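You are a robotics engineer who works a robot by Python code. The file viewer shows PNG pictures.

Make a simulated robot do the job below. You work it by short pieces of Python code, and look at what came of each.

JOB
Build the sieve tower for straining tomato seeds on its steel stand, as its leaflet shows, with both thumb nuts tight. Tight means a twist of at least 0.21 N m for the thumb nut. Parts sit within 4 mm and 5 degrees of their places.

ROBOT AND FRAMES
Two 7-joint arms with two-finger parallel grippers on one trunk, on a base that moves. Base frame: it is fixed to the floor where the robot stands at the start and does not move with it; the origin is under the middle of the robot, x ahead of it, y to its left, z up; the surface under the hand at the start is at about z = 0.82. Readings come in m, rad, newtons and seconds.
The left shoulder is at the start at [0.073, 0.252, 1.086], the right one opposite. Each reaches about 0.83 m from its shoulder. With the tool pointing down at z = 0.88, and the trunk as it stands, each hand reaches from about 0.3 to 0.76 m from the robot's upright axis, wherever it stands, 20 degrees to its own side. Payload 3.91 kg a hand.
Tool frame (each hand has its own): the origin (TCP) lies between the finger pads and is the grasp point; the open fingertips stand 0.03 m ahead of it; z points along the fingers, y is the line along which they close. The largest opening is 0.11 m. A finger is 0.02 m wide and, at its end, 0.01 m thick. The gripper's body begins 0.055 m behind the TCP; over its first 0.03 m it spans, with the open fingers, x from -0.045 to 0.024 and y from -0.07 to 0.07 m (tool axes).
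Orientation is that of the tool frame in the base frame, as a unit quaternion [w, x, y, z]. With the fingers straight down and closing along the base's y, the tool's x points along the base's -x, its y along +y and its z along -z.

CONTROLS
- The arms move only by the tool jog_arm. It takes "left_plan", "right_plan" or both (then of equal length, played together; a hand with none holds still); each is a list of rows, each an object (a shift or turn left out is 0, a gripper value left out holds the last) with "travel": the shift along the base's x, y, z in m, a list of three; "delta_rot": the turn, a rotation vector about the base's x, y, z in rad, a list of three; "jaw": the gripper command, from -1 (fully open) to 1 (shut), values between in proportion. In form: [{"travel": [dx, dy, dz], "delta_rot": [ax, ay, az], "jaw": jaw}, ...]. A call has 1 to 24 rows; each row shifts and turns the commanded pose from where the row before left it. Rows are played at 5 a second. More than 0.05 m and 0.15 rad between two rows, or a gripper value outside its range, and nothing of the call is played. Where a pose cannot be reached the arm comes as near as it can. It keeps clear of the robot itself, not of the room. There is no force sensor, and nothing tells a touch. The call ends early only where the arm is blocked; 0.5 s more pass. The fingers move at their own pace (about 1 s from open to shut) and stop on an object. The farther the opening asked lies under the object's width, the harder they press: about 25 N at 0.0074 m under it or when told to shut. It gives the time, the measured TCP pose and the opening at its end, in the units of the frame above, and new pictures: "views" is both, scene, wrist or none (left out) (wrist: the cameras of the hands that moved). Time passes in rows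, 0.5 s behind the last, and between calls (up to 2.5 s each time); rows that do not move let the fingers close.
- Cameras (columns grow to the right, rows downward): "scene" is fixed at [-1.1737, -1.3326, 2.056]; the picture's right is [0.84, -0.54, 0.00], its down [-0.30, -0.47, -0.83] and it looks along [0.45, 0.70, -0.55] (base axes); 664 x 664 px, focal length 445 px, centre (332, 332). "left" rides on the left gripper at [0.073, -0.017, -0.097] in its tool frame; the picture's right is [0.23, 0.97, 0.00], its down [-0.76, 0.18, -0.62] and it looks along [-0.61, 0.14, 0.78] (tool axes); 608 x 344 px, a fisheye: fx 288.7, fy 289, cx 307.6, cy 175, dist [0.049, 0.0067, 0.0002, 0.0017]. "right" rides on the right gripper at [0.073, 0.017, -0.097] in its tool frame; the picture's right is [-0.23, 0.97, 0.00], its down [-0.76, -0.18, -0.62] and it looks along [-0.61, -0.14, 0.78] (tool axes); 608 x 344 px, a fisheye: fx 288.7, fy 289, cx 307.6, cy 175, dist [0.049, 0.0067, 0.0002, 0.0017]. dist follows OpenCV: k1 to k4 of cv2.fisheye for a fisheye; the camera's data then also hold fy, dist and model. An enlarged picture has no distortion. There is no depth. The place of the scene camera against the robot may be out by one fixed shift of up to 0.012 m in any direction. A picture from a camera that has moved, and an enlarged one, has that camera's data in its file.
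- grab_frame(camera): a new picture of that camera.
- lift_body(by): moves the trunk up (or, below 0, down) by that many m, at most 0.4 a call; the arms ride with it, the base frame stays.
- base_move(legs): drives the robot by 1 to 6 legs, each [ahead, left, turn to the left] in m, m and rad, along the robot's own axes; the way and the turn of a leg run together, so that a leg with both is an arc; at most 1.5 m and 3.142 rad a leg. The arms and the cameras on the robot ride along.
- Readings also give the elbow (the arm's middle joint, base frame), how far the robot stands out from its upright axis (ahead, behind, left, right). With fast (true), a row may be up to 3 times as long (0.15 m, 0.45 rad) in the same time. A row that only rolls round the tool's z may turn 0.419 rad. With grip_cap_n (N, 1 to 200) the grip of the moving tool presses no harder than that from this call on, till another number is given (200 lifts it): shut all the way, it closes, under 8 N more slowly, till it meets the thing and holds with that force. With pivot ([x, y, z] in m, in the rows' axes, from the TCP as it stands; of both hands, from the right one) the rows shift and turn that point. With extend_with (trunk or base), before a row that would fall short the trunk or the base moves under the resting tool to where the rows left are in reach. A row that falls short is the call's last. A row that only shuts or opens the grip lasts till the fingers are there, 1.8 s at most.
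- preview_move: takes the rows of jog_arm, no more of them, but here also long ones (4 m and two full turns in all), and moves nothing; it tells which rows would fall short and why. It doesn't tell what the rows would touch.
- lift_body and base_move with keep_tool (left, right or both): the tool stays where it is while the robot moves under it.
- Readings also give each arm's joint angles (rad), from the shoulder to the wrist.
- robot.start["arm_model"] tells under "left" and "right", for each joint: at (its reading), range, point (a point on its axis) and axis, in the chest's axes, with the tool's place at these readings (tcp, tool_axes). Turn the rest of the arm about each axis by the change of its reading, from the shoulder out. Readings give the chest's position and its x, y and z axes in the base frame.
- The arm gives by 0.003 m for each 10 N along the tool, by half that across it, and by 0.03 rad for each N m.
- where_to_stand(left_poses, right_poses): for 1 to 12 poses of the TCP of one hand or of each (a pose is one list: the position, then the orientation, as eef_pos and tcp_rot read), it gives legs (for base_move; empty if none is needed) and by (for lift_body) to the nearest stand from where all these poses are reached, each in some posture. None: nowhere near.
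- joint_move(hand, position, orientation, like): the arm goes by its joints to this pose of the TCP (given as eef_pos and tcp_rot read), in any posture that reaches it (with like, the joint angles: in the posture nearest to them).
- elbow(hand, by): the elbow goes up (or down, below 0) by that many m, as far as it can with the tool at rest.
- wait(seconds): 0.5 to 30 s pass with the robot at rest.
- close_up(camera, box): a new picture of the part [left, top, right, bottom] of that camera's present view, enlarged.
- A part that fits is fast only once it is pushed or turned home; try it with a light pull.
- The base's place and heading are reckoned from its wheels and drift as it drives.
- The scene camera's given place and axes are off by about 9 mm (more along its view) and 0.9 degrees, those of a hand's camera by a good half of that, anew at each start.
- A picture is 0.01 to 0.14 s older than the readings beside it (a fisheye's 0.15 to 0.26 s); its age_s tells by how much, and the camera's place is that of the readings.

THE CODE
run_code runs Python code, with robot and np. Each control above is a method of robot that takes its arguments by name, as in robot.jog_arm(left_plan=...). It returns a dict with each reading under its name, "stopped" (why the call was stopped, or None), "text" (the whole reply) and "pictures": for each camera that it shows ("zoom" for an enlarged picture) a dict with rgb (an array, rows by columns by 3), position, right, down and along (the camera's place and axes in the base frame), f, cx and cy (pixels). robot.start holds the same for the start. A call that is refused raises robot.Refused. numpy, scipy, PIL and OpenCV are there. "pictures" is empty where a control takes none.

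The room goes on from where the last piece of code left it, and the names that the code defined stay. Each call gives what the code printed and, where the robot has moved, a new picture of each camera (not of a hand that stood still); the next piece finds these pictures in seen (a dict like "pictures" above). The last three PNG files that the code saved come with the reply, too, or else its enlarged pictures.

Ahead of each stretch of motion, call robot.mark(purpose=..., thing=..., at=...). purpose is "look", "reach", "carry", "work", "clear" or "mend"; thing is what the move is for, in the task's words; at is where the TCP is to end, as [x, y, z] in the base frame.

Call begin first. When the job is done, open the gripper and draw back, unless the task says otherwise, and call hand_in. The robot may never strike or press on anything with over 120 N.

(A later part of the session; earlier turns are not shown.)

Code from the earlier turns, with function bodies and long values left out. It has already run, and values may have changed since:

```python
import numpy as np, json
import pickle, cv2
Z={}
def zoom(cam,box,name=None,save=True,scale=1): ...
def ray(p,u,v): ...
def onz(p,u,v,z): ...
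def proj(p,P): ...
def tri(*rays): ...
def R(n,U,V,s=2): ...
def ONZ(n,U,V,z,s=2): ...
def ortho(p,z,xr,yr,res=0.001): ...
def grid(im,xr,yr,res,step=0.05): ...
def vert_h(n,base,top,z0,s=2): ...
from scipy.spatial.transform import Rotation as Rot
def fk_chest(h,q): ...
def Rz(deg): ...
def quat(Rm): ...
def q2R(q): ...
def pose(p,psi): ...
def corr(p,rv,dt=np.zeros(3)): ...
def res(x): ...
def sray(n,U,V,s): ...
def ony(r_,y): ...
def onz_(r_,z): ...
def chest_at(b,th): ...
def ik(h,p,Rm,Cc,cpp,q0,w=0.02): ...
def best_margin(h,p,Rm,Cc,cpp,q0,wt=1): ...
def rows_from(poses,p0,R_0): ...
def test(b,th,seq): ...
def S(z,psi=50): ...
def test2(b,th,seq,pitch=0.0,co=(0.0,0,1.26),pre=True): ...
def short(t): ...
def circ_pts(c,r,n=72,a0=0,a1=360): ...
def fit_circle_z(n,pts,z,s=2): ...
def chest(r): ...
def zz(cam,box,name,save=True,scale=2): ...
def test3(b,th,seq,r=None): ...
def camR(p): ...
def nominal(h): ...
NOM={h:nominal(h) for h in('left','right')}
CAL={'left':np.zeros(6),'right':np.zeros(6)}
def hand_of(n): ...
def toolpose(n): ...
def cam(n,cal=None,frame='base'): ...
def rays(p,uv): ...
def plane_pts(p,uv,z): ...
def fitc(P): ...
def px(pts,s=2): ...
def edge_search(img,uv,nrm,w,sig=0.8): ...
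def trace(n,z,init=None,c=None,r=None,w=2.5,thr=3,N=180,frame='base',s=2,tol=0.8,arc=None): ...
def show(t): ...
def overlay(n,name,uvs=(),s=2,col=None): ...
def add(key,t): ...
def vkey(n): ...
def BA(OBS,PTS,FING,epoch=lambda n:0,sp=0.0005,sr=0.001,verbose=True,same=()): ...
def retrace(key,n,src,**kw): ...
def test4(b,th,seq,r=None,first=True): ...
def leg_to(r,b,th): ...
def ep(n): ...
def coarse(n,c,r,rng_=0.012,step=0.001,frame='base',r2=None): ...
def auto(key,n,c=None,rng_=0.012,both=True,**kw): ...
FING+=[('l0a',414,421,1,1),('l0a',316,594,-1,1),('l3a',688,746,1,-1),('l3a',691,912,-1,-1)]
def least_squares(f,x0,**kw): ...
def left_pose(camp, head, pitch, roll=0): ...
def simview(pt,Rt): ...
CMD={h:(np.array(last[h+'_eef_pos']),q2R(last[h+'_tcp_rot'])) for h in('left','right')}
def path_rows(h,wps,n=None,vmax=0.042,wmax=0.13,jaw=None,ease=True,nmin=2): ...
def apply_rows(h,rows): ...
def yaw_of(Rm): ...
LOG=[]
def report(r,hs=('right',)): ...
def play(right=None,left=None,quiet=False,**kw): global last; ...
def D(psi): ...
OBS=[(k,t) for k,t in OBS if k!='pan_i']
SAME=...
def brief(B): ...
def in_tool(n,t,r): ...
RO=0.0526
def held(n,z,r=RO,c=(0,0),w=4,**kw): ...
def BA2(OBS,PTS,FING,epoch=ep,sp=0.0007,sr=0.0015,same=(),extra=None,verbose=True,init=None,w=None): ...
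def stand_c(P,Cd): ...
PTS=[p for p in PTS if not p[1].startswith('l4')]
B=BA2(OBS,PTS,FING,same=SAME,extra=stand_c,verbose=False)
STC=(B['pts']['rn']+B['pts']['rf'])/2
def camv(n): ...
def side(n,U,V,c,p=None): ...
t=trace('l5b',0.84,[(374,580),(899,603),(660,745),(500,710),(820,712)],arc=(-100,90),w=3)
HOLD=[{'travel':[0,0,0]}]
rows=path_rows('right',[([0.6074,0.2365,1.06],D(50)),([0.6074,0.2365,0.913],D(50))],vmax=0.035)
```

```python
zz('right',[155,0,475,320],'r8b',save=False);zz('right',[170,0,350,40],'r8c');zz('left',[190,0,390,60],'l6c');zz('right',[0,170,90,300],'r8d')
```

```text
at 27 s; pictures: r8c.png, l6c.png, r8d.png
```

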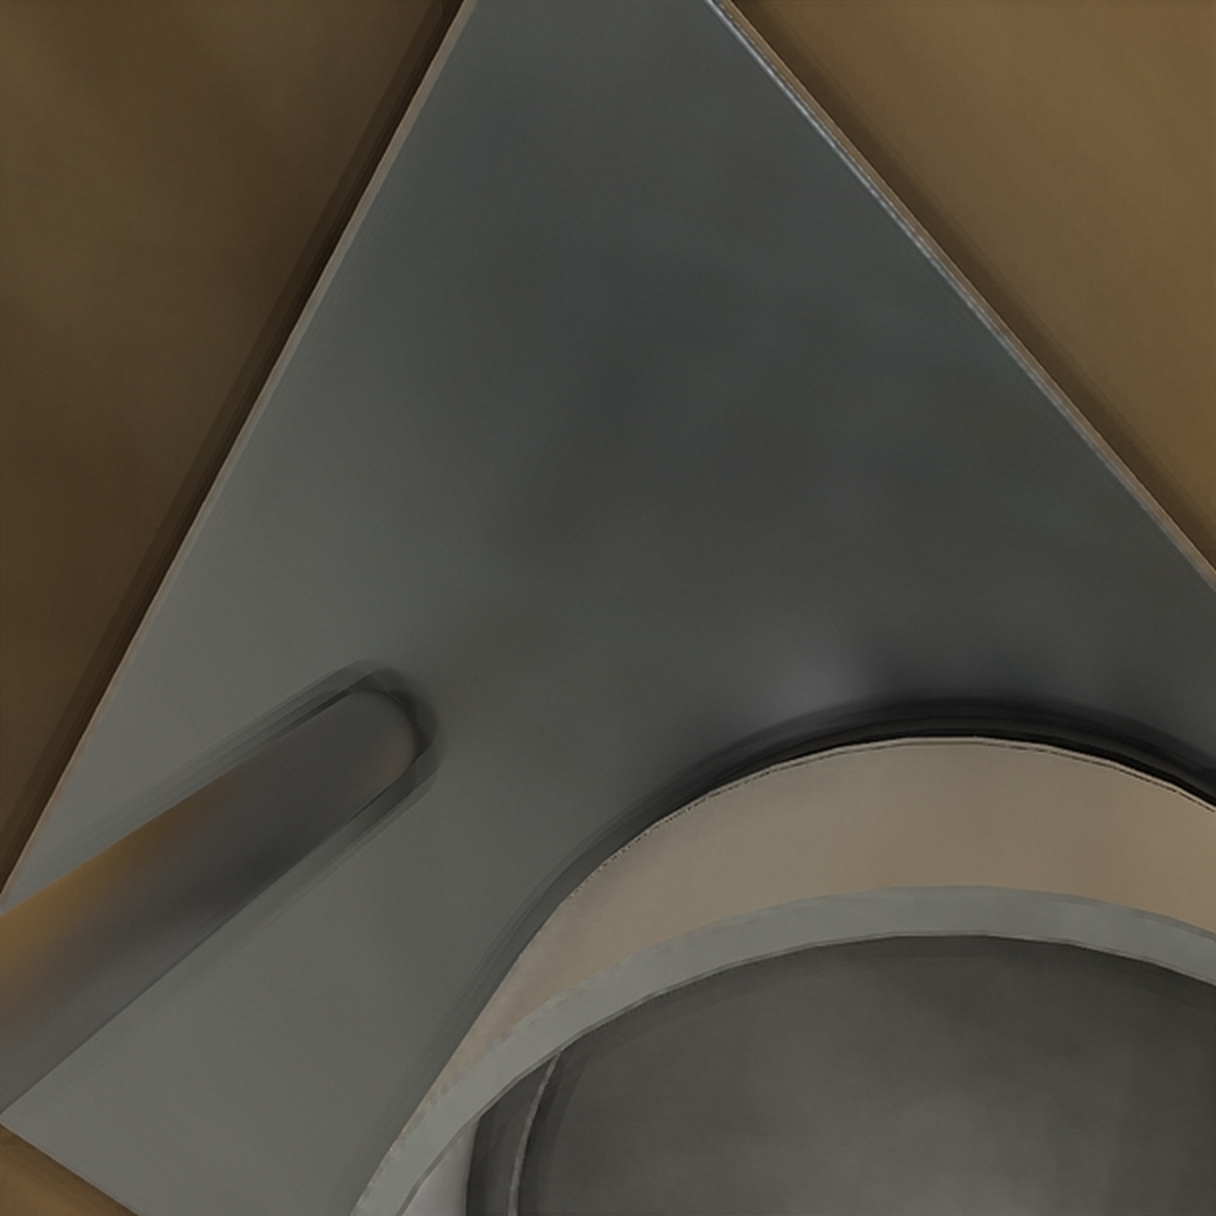

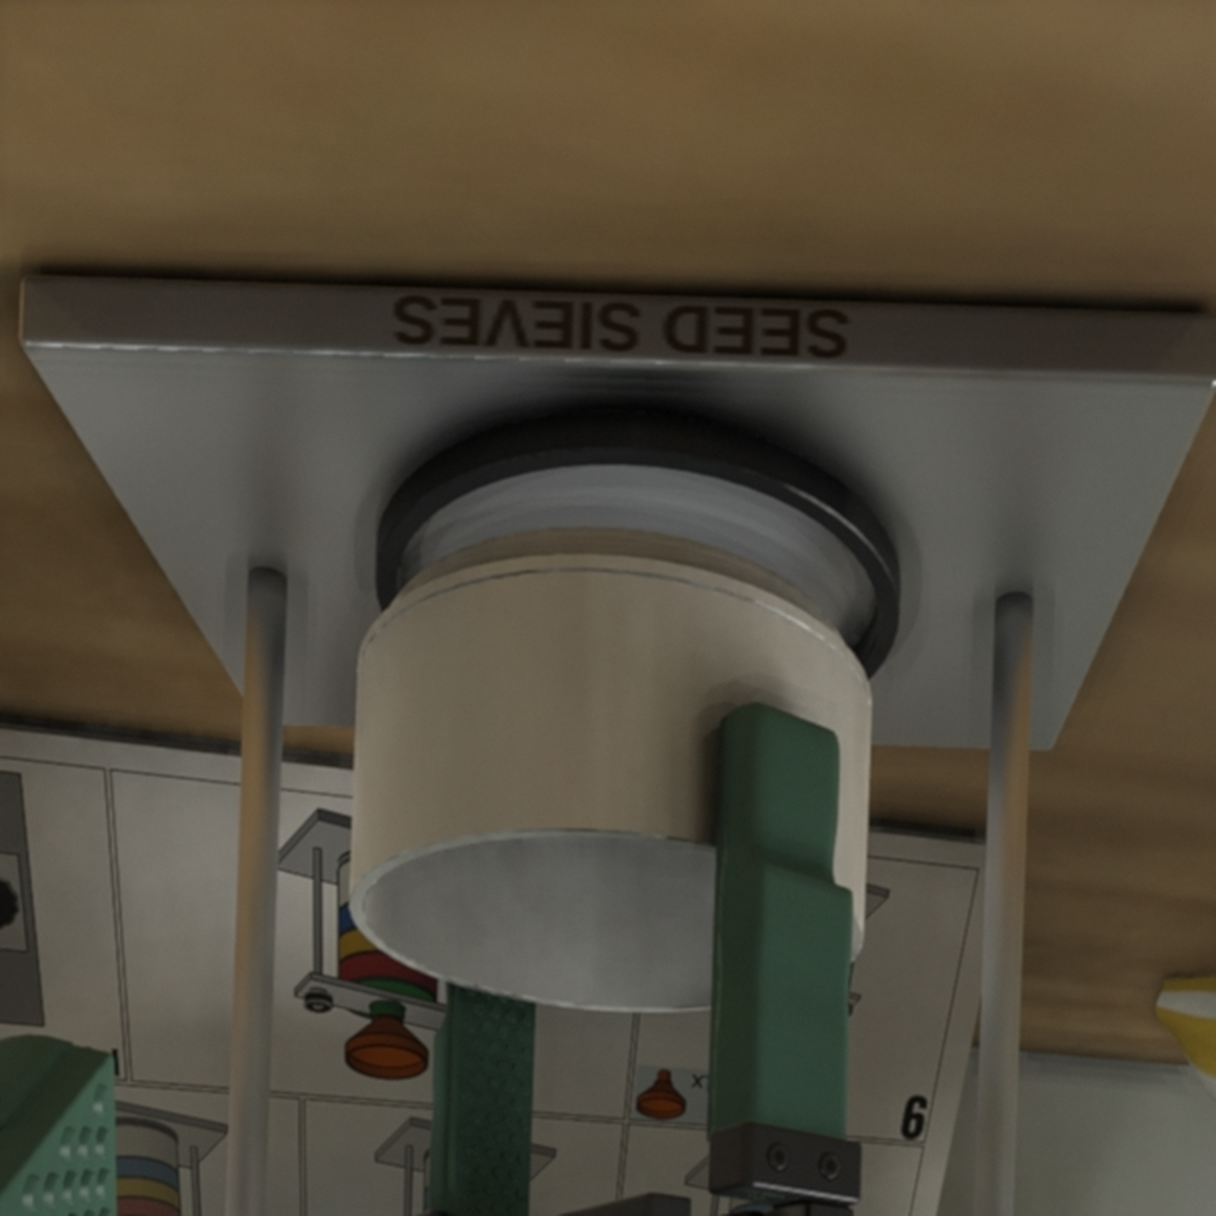

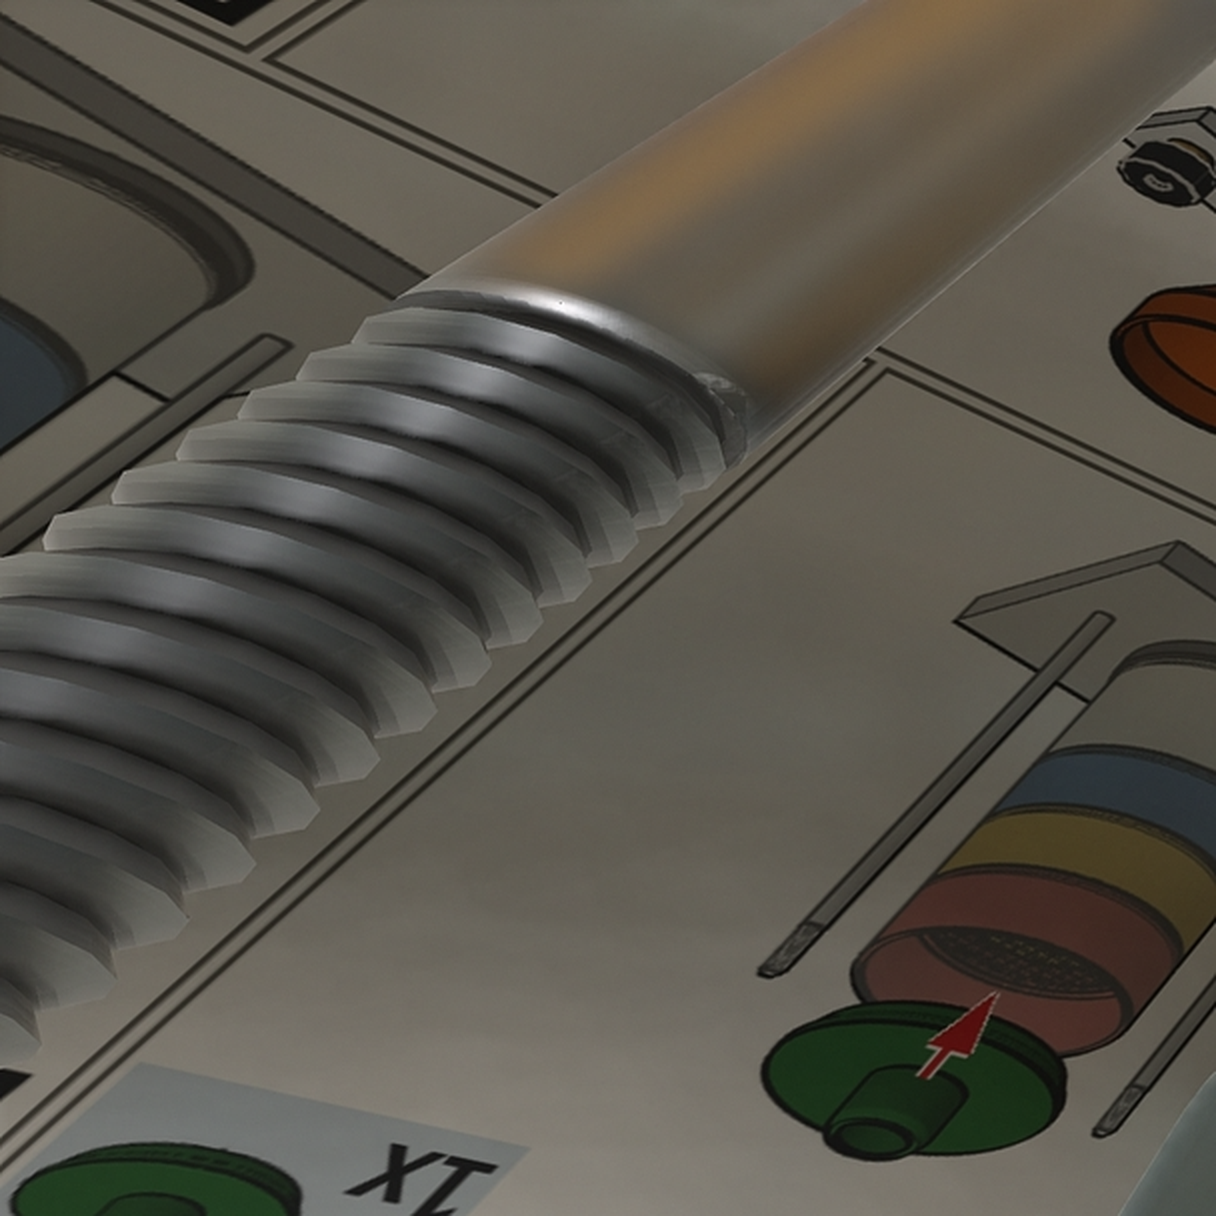

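```python
zp=0.902
t=trace('r8b',zp,[(226,575),(575,863),(922,560),(575,283),(300,773),(850,770)]);add('panH',t);print(in_tool('r8b',t,RO))
t2=add('panH',trace('l6b',zp,[(191,1000),(560,886),(300,919),(660,1173),(400,1143),(998,1060)],w=3))
overlay('l6b','ov1',[t2['uv']])
PTS+=[('A','r8a',522,63),('bn','r8c',375,738),('A','l6c',22,345),('B','l6c',1214,383),('D','l6c',1052,748),('bn','l6c',266,577),('bf','l6c',1014,603),('rn','l6a',271,887),('rf','l6a',956,909)]
SAME.append(('panH','pan_o',(3,),1e-4))
B=BA2(OBS,PTS,FING,same=SAME,extra=stand_c,verbose=True)
STC=(B['pts']['rn']+B['pts']['rf'])/2;print(STC,B['circ']['panH'],B['circ']['panH'][:2]-STC[:2],B['pts']['A'],toolpose('r8b')[1])
```

```text
r8b [0.6078 0.2344 0.902 ] 0.05295 rms 0.29 163
(array([-0.0001, -0.    ,  0.0101]), np.float64(0.268029424252116))
l6b [0.6203 0.2312 0.902 ] 0.05474 rms 0.41 83
right [-0.0046  0.004   0.0018  0.0061  0.0008 -0.0046] sd [0.0008 0.0007 0.0016 0.0004 0.0002 0.0006]
left [ 0.003   0.0019 -0.0026  0.0026  0.0019  0.0003] sd [0.0011 0.0011 0.0012 0.0004 0.0003 0.0006]
fing [0.0097 0.0556 0.03  ] ep [ 0.001  -0.0005 -0.004   0.0006  0.     -0.0025]
bad [('A', 'l0a', array([-0.4, -1. ])), ('B', 'l0a', array([-0.9, -0.8])), ('C', 'l0a', array([1.2, 0.6])), ('rn', 'l0a', array([-0.5,  1.2])), ('C', 'l2a', array([ 1.2, -0.2])), ('D', 'l2a', array([-1.3, -0.2])), ('rf', 'l3a', array([-0.3,  1. ])), ('bn', 'r8c', array([ 1.7, -3. ]))]
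left [0.2998 0.2879 1.0177] [ 0.     -0.0002 -0.0009  0.0005 -0.0003 -0.0016]
left [0.2999 0.2877 1.0176] [-0.      0.0009 -0.      0.0006  0.     -0.0015]
left [ 0.3593 -0.0272  1.2501] [ 0.001   0.0003  0.0007  0.     -0.0006  0.0005]
left [0.4008 0.0736 1.25  ] [-0.0007  0.0002 -0.0004 -0.0002 -0.0005  0.0001]
left [0.418  0.228  1.2504] [ 0.0005 -0.0006 -0.0001  0.0003  0.0001  0.0002]
right [ 0.2686 -0.4483  1.2026] [ 0.0019  0.0002 -0.0003  0.0001  0.0007 -0.0003]
right [ 0.2689 -0.4481  1.2017] [ 0.      0.0007  0.0005  0.0003  0.     -0.0005]
right [ 0.5065 -0.4727  1.0853] [-0.0018 -0.0006  0.001   0.     -0.0008  0.0006]
right [ 0.5122 -0.4669  1.0854] [-0.0016 -0.0001 -0.0003  0.0002  0.0005  0.0007]
right [ 0.5125 -0.467   1.087 ] [-0.0004  0.0004 -0.0005 -0.0004 -0.0002 -0.001 ]
right [ 0.5193 -0.4788  1.011 ] [-0.     -0.0002  0.0001  0.     -0.0004  0.0012]
right [0.5432 0.1884 1.1922] [-0.0011  0.0004  0.0001 -0.0007  0.0013  0.0002]
right [0.5466 0.1893 1.0094] [-0.0006  0.0013 -0.0004 -0.0008  0.      0.0012]
[0.6082 0.2369 1.0062] [0.6058 0.2335 0.9055 0.0523] [-0.0024 -0.0034] [0.5353 0.1447 0.8324] [0.6072 0.2341 0.9127]
at 27 s; pictures: ov1.png
```

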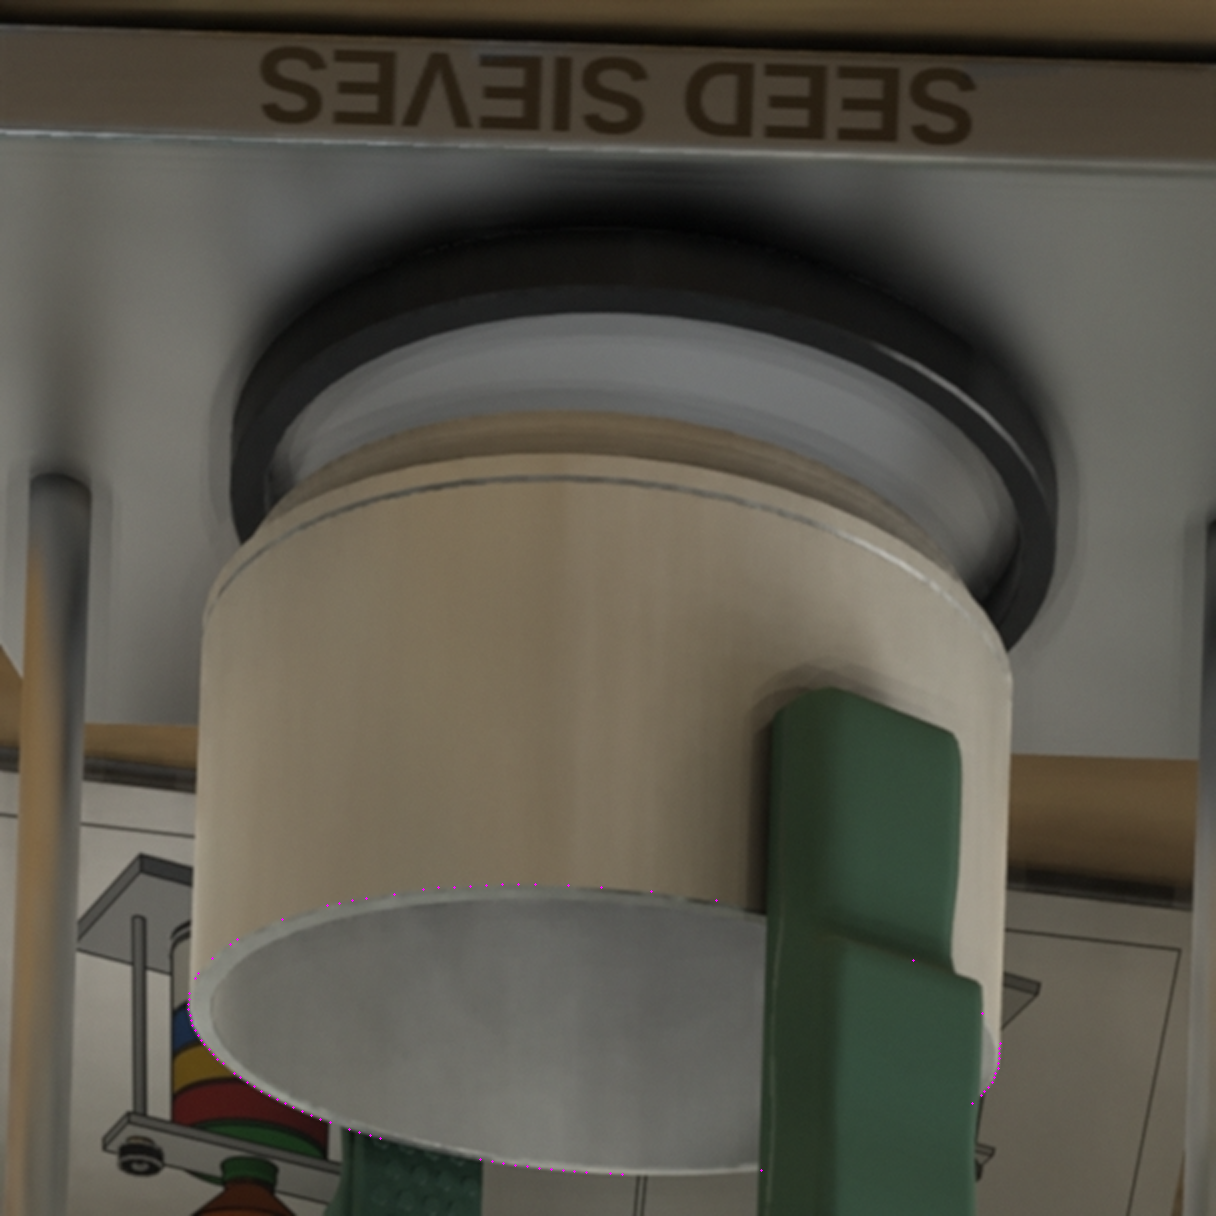

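```python
P=B['pts']
def line(a,b,n=60): return np.linspace(a,b,n)
def stand_uv(p):
    return [proj(p,np.r_[line(P['A'],P['B']),line(P['A'],P['C']),line(P['C'],P['D']),line(P['B'],P['D'])]),proj(p,np.r_[circ_pts([*STC[:2],0.8405],0.0537,180),circ_pts([*STC[:2],0.8405],0.0497,180)]),proj(p,np.r_[circ_pts(P['bn'],0.004,24),circ_pts(P['bf'],0.004,24),circ_pts(P['rn'],0.003,24),circ_pts(P['rf'],0.003,24)])]
_cal=dict(CAL);CAL['right']=B['right'].copy();CAL['left']=B['left'].copy()
overlay('r8c','ov1',stand_uv(camv('r8c')));overlay('l6b','ov2',stand_uv(camv('l6b'))+[proj(camv('l6b'),circ_pts([*B['circ']['panH'][:2],0.8605],0.0523,180))])
print(in_tool('r8b',t,0.0523))
for UV in[(202,660),(1011,720),(191,1000),(999,1040)]: print(side('l6b',*UV,STC))
```

```text
(array([0.0009, 0.0002, 0.0085]), np.float64(0.2648067929283872))
[-0.057   0.8566]
[0.0496 0.8571]
[-0.057  0.901]
[0.0493 0.9   ]
at 27 s; pictures: ov1.png, ov2.png
```

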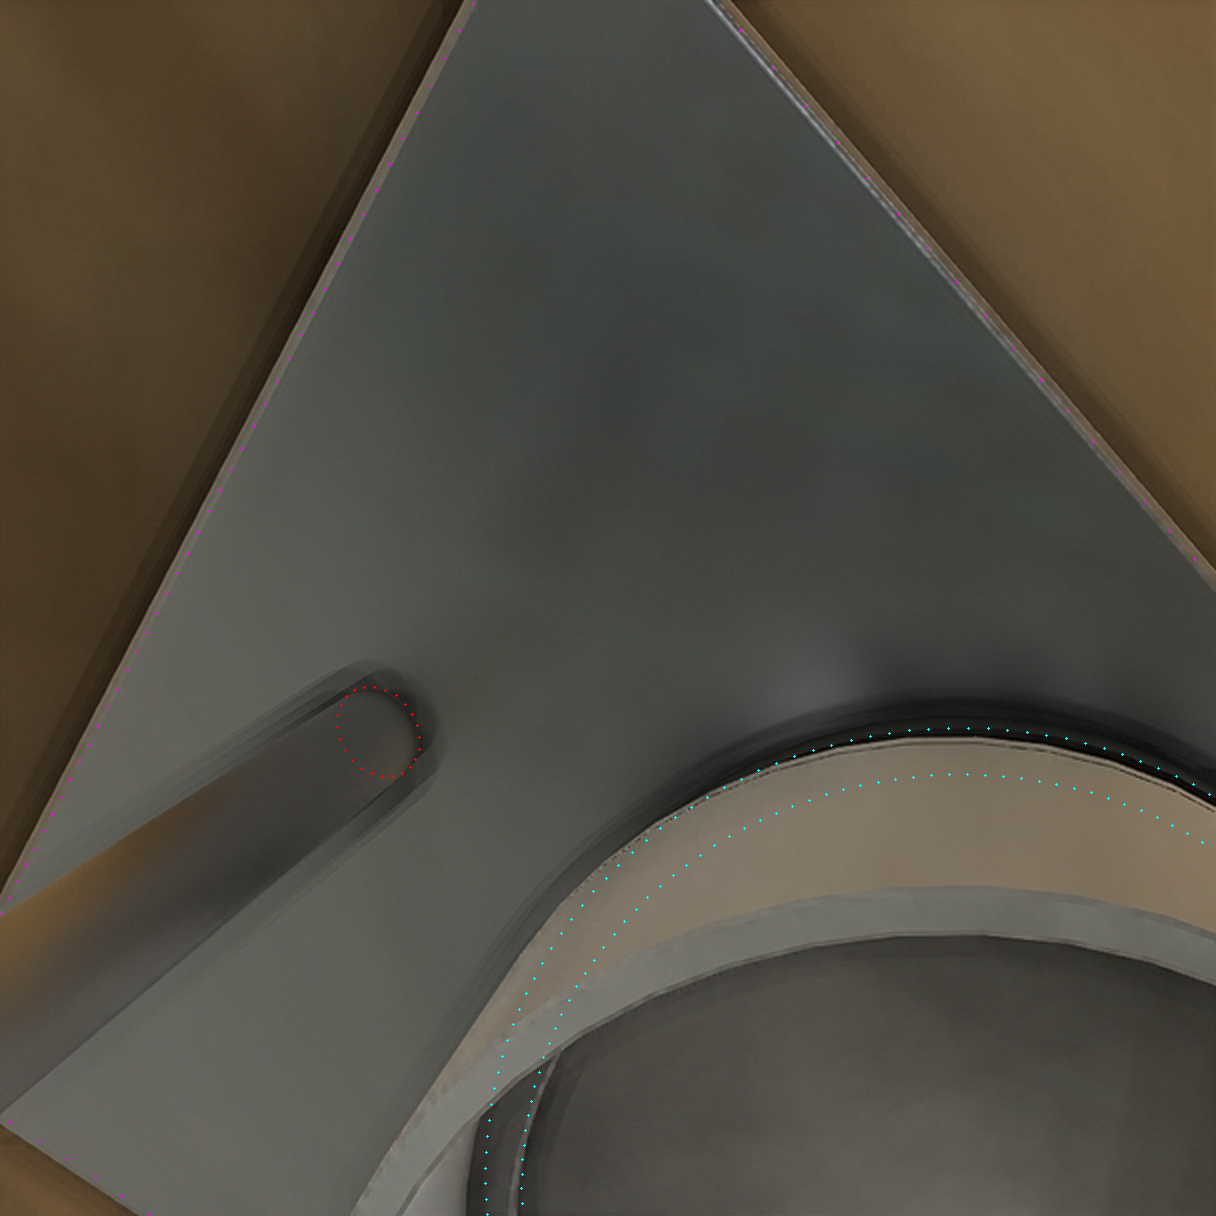

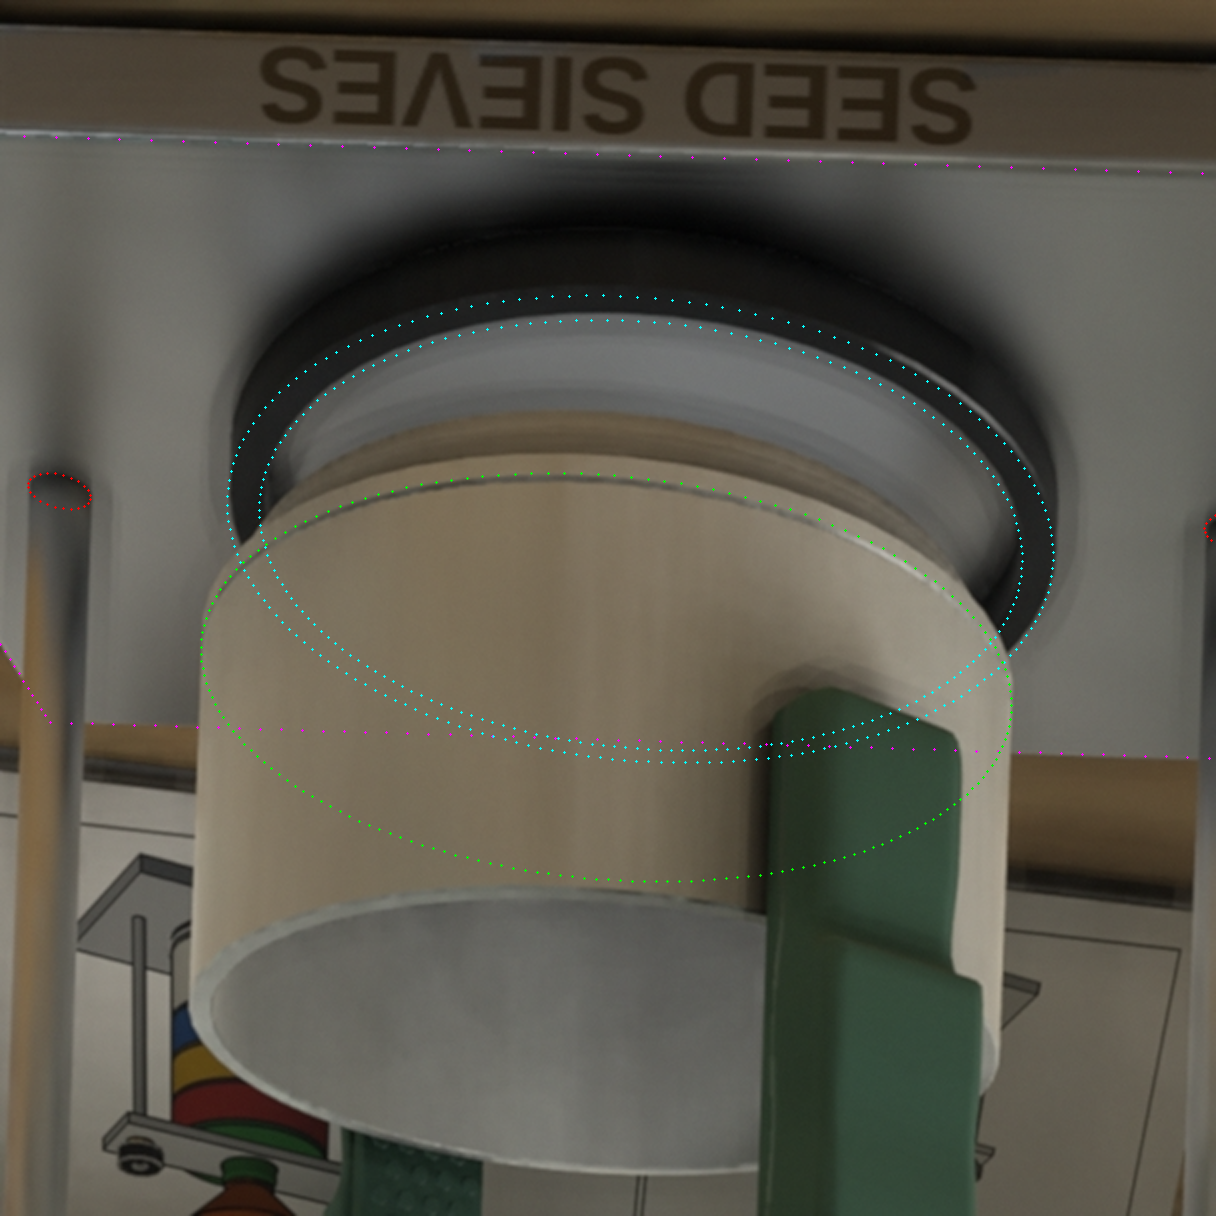

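```python
def rel(*ds): return [{'travel':[float(x) for x in d]} for d in ds]
robot.mark(purpose='carry',thing='pan',at=[0.608,0.237,0.894])
r=play(right=rel([0.002,0.0034,-0.003],[0,0,-0.005],[0,0,-0.005],[0,0,-0.004],[0,0,-0.003],[0,0,-0.001])+HOLD)
def tp(): 
    p=robot.grab_frame(camera='right')['pictures']['right'];Rt=camR(p)@NOM['right'][0].T;return p['position']-Rt@NOM['right'][1],Rt
print(CMD['right'][0],tp()[0])
zz('left',[225,0,355,70],'l7b');zz('right',[155,0,475,320],'r9b')
```

```text
right t 28.6 pos [0.6079 0.2405 0.8983] yaw 49.9 d(mm) [-1.5  0.6  6.3] drot(mrad) [-6. -5. -2.] w 0.104 
   q [1.311, 0.337, -1.431, 1.206, 1.218, -1.449, 0.585] elbow [0.5454, -0.0592, 1.134] chest z 1.2608 stopped None
["right joints allow a turn about the tool's z of: [3.142, -3.491]"]
[0.6094 0.2399 0.892 ] [0.6074 0.238  0.8961]
at 29 s; pictures: scene, right, l7b.png, r9b.png
```

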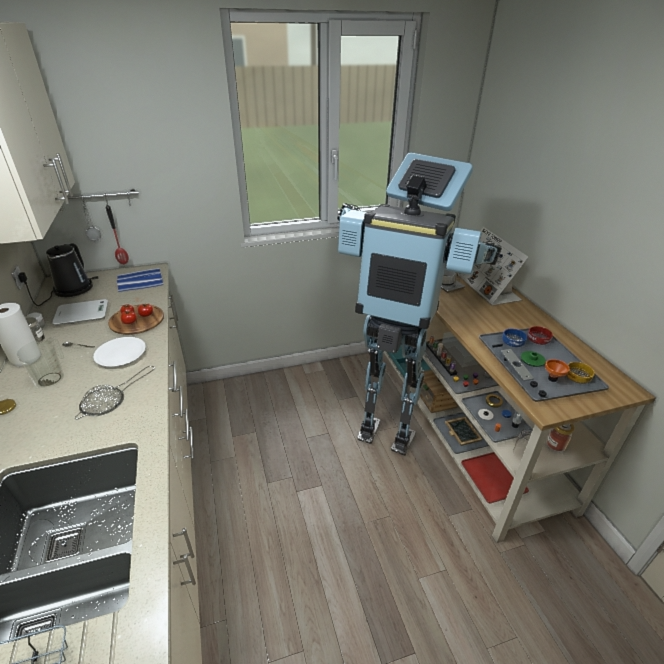

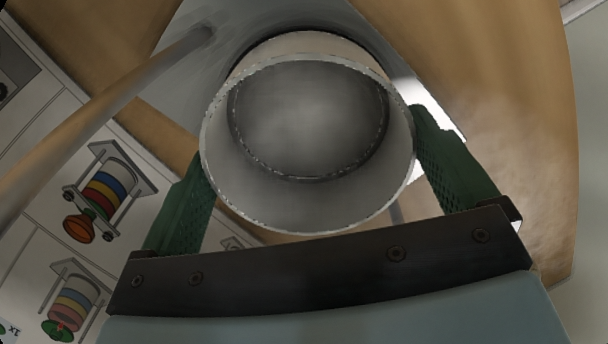

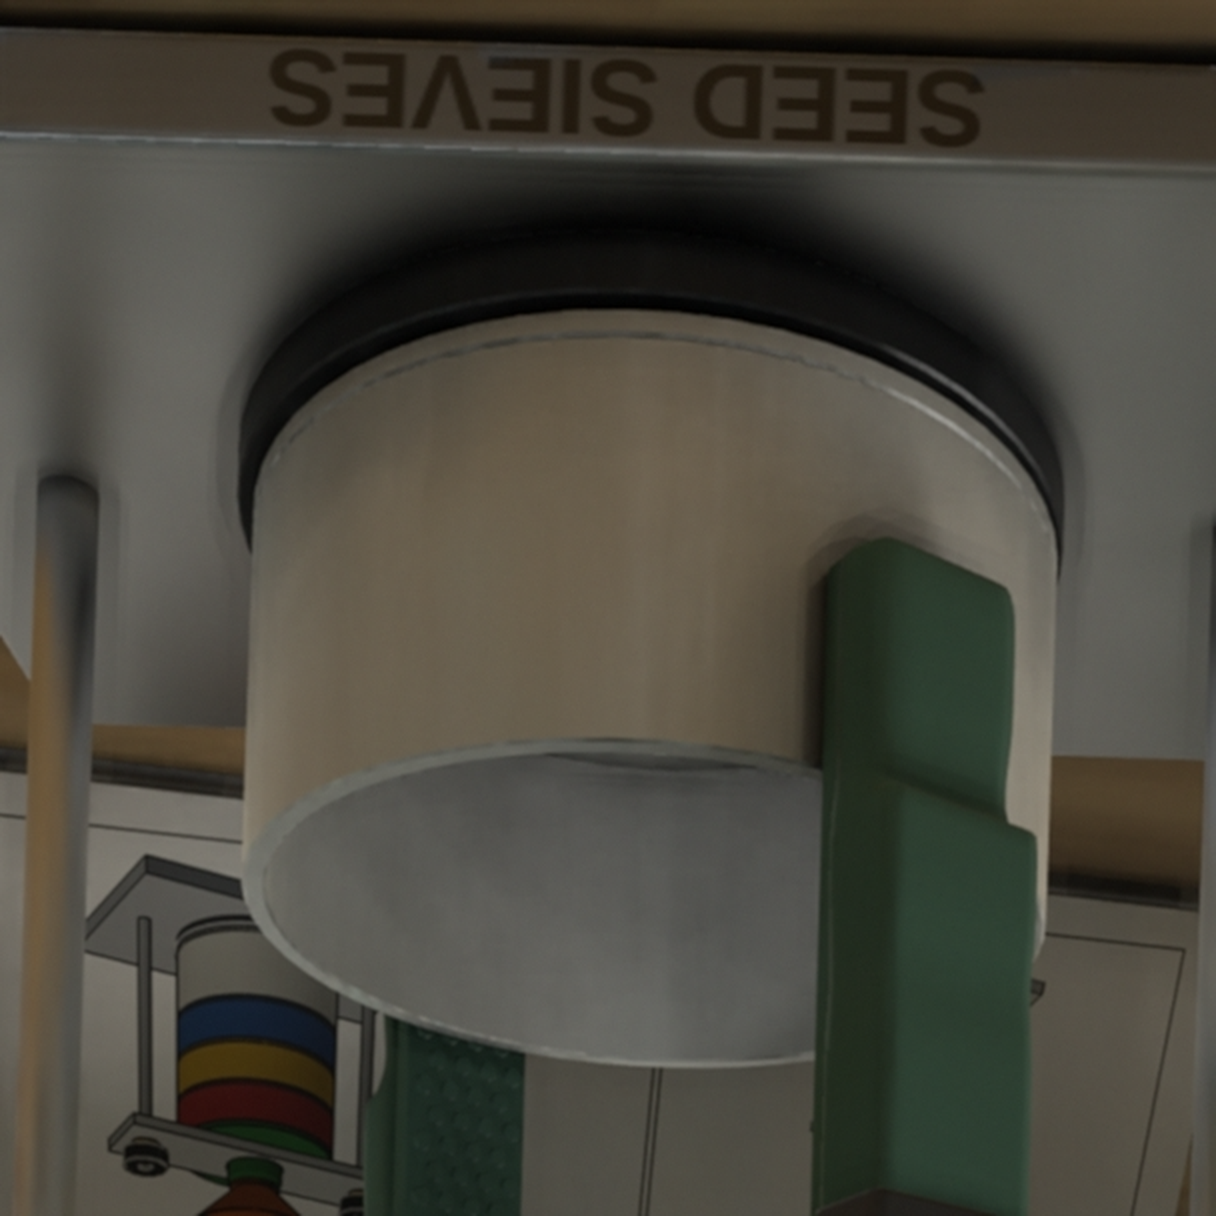

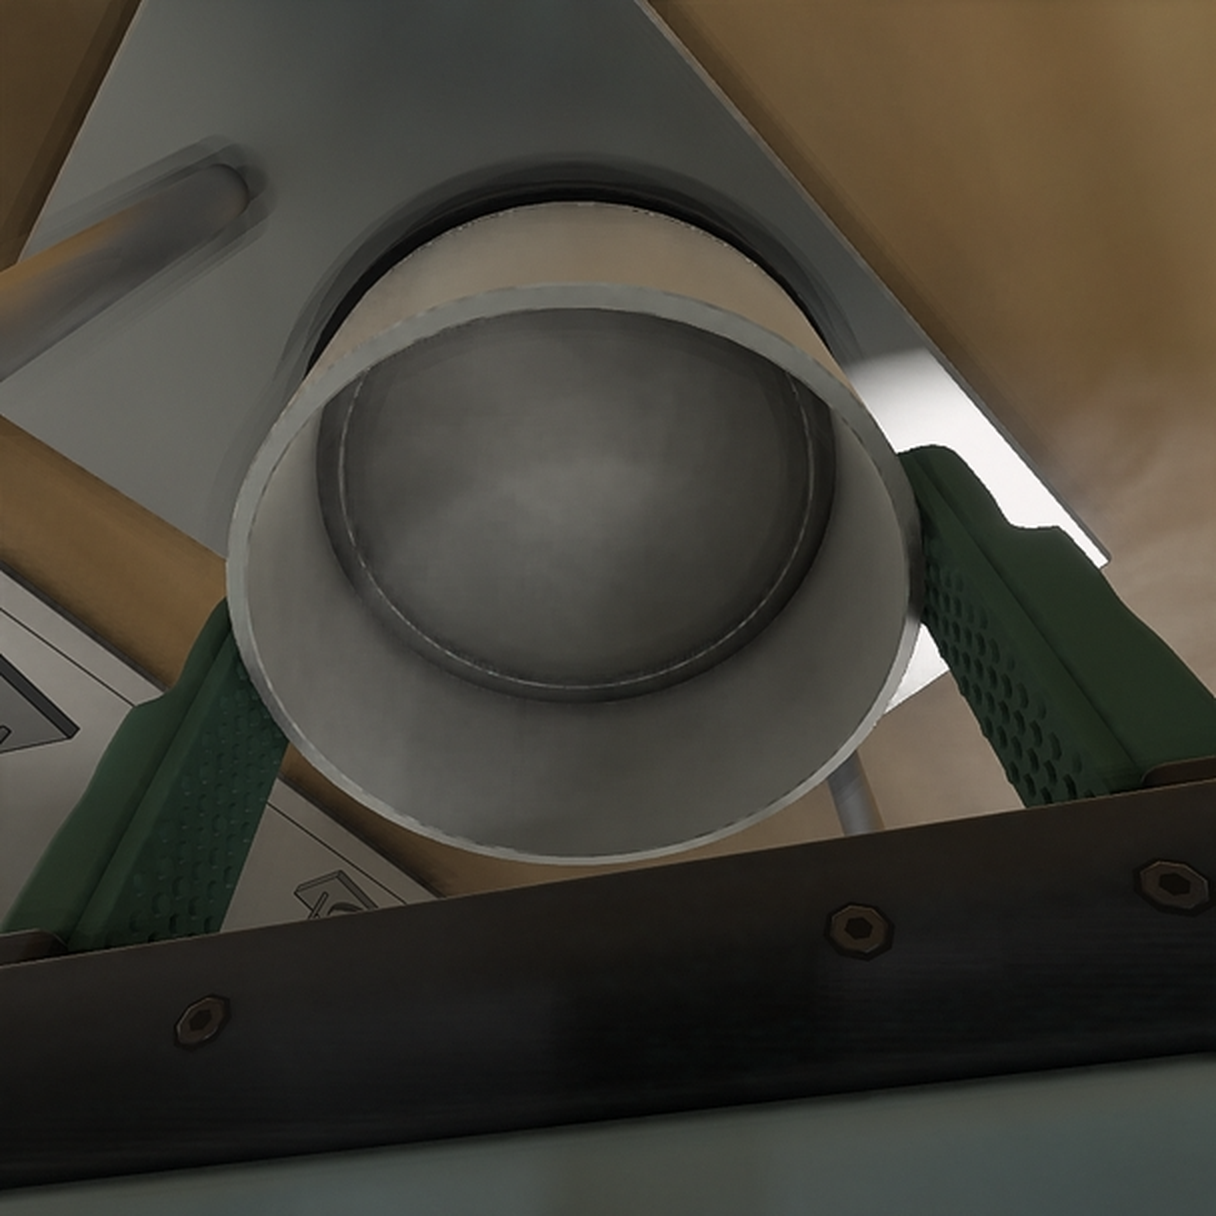

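```python
robot.mark(purpose='work',thing='pan: press home',at=[0.608,0.237,0.896])
r=play(right=rel([-0.0005,-0.0005,-0.002],[0,0,-0.002])+HOLD)
print(CMD['right'][0],tp()[0])
zz('left',[225,0,355,70],'l8b',save=False);zz('right',[155,0,475,320],'r10b',save=False)
def shift(a,b,box):
    u0,v0,u1,v1=box
    g=[cv2.cvtColor(Z[n]['rgb'],cv2.COLOR_RGB2GRAY).astype(np.float32)[v0:v1,u0:u1] for n in(a,b)]
    M=np.eye(2,3,dtype=np.float32)
    try: _,M=cv2.findTransformECC(g[0],g[1],M,cv2.MOTION_TRANSLATION,(3,100,1e-5),None,3)
    except Exception as e: return None
    return M[:,2]
print('text',shift('l7b','l8b',(120,10,500,90)),'rim',shift('l7b','l8b',(135,350,400,450)),'finger',shift('l7b','l8b',(400,260,520,440)))
for n in('r9b','r10b'):
    t=trace(n,0.0095,[(226,575),(575,863),(922,560),(575,283),(300,773),(850,770)],frame='tool');print(in_tool(n,t,0.0524))
```

```text
right t 29.3 pos [0.6078 0.2405 0.8982] yaw 49.9 d(mm) [-1.1  1.1 10.2] drot(mrad) [-5. -4. -2.] w 0.104 
   q [1.309, 0.337, -1.431, 1.204, 1.216, -1.449, 0.585] elbow [0.5454, -0.0592, 1.134] chest z 1.2608 stopped None
["right joints allow a turn about the tool's z of: [3.142, -3.491]"]
[0.6089 0.2394 0.888 ] [0.6074 0.238  0.896 ]
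text [-0.0222  1.8678] rim [-0.193   1.4305] finger [0.1157 1.4725]
(array([0.0008, 0.0002, 0.0086]), np.float64(0.29677557758397105))
(array([0.0008, 0.0002, 0.0086]), np.float64(0.3197802360396799))
at 29 s; pictures: scene, 184_zoom.png, 185_zoom.png
```

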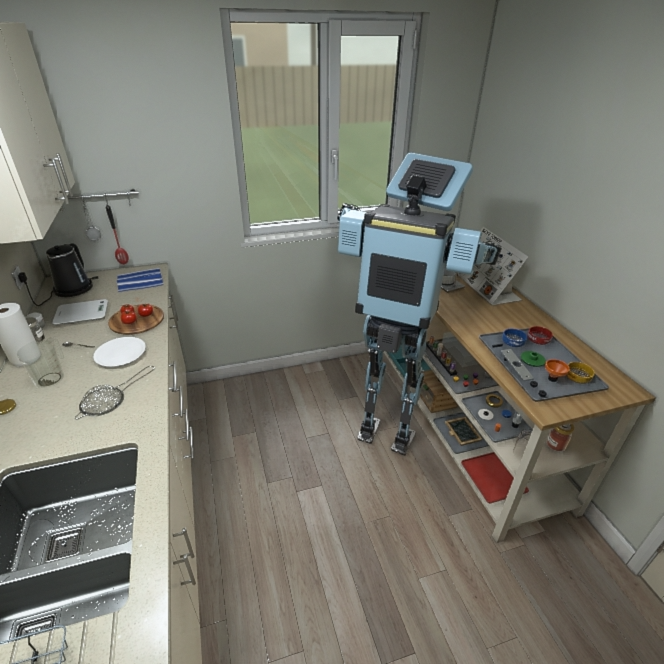

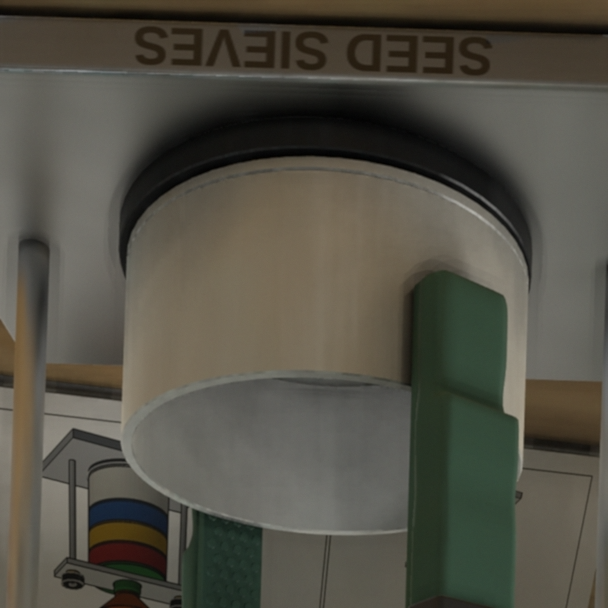

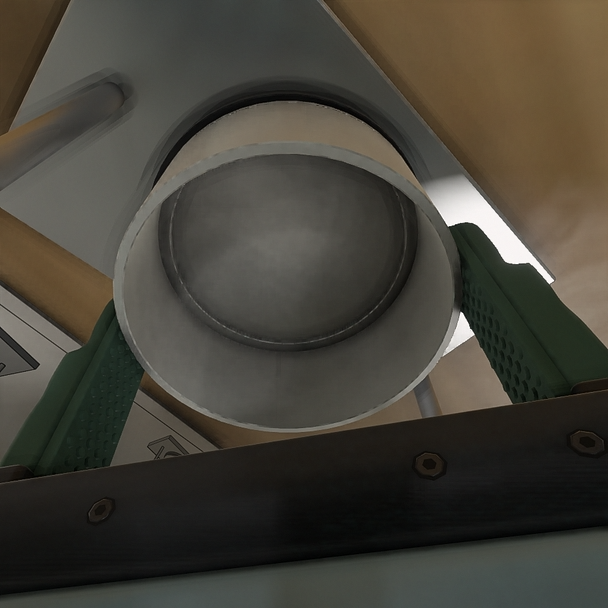

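```python
robot.mark(purpose='clear',thing='pan',at=[0.608,0.238,0.93])
r=play(right=rel([0,0,0.006])+[{'jaw':-1.0}]+rel([0,0,0.012],[0,0,0.024]),quiet=True)
zz('left',[225,0,355,90],'l9b',save=False)
c=B['circ']['blu_o'];print(c)
robot.mark(purpose='reach',thing='blue (fine) sieve',at=[c[0],c[1],0.872])
wps=[([0.607,0.236,1.03],D(50)),([0.59,0.15,1.06],D(42)),([0.585,-0.02,1.0],D(18)),([0.56,-0.2,0.96],D(-18)),([c[0]+0.004,c[1]+0.008,0.925],D(-48)),([c[0],c[1],0.898],D(-50))]
rows=path_rows('right',wps,vmax=0.047);print(len(rows),max(np.linalg.norm(w['travel']) for w in rows))
pv=robot.preview_move(right_plan=rows)['text'];print(pv)
if pv.startswith('every'):
    r=play(right=rows+HOLD);print(tp()[0]-CMD['right'][0])
    zz('right',[175,0,455,280],'r11a')
```

```text
[ 0.4674 -0.3562  0.8602  0.0524]
20 0.04489411403580533
every row is in reach
right t 35.2 pos [ 0.4654 -0.3545  0.9012] yaw -49.9 d(mm) [-2.   1.7  3.2] drot(mrad) [3. 1. 2.] w 0.1103 
   q [1.018, 2.091, -1.869, 2.225, 1.227, -0.66, 1.709] elbow [0.3237, -0.4679, 1.3402] chest z 1.261 stopped None
["right joints allow a turn about the tool's z of: [1.396, -6.283]"]
[-0.003  -0.0006  0.0028]
at 35 s; pictures: scene, right, r11a.png
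```

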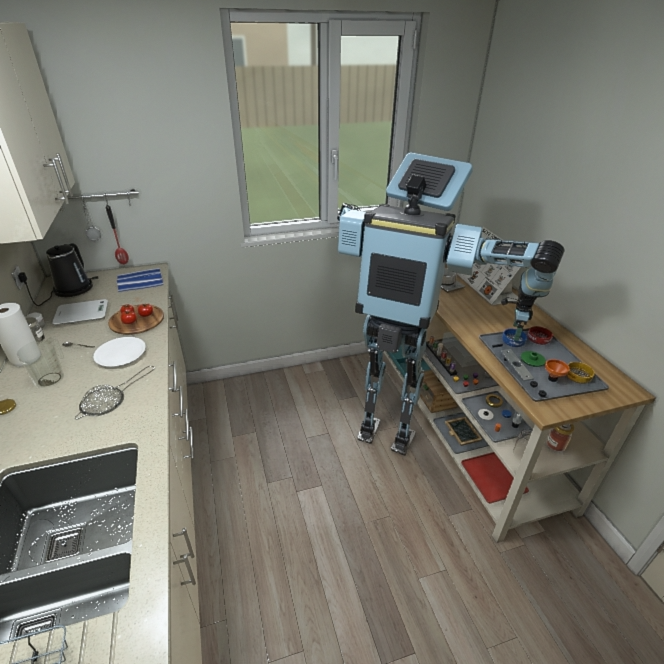

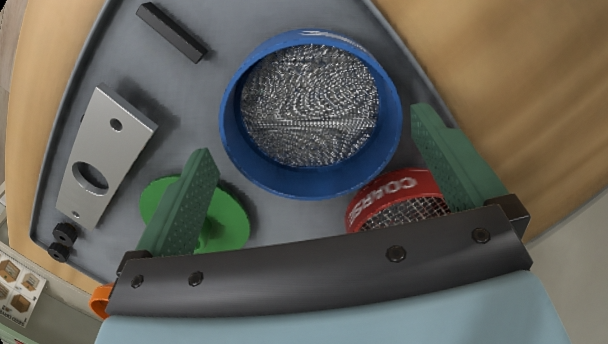

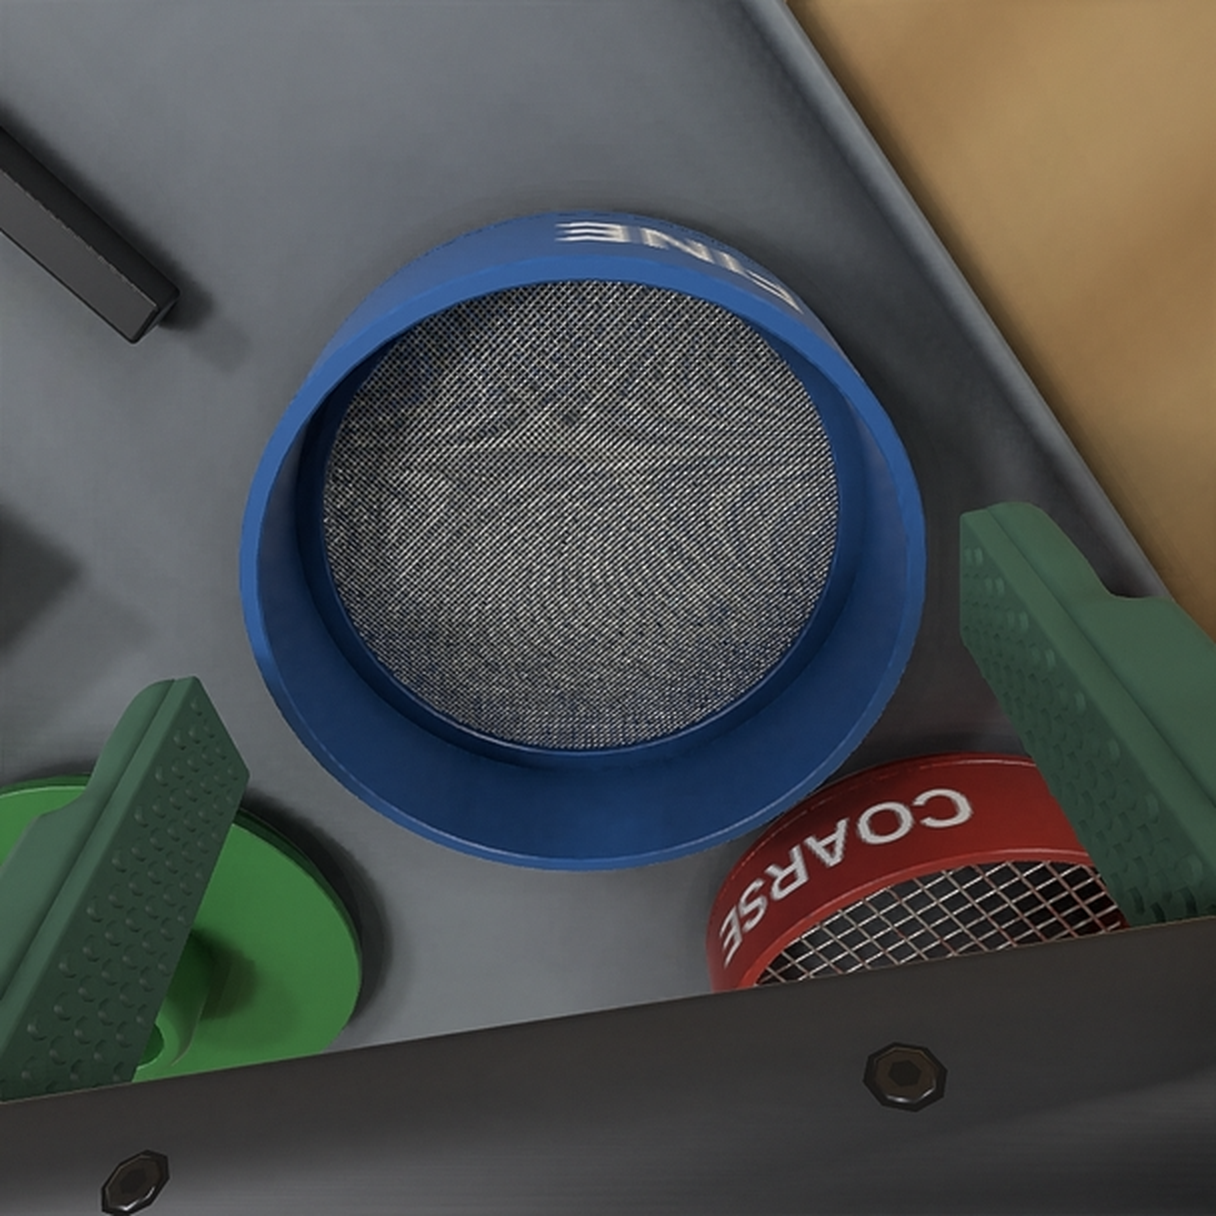

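```python
RO=0.0524
t=trace('r11a',0.041,[(239,575),(575,870),(926,560),(575,255),(320,785),(850,760)],frame='tool');x,e=in_tool('r11a',t,RO);print(x,e,t['k'])
Rt,pt=toolpose('r11a');print(pt+Rt@x,pt)
zz('right',[40,70,200,260],'r11b');zz('left',[225,0,355,110],'l10b')
```

```text
[-0.0004  0.0015  0.0397] 0.21919468117372407 176
[ 0.4658 -0.356   0.8611] [ 0.4645 -0.3568  0.9008]
at 35 s; pictures: r11b.png, l10b.png
```

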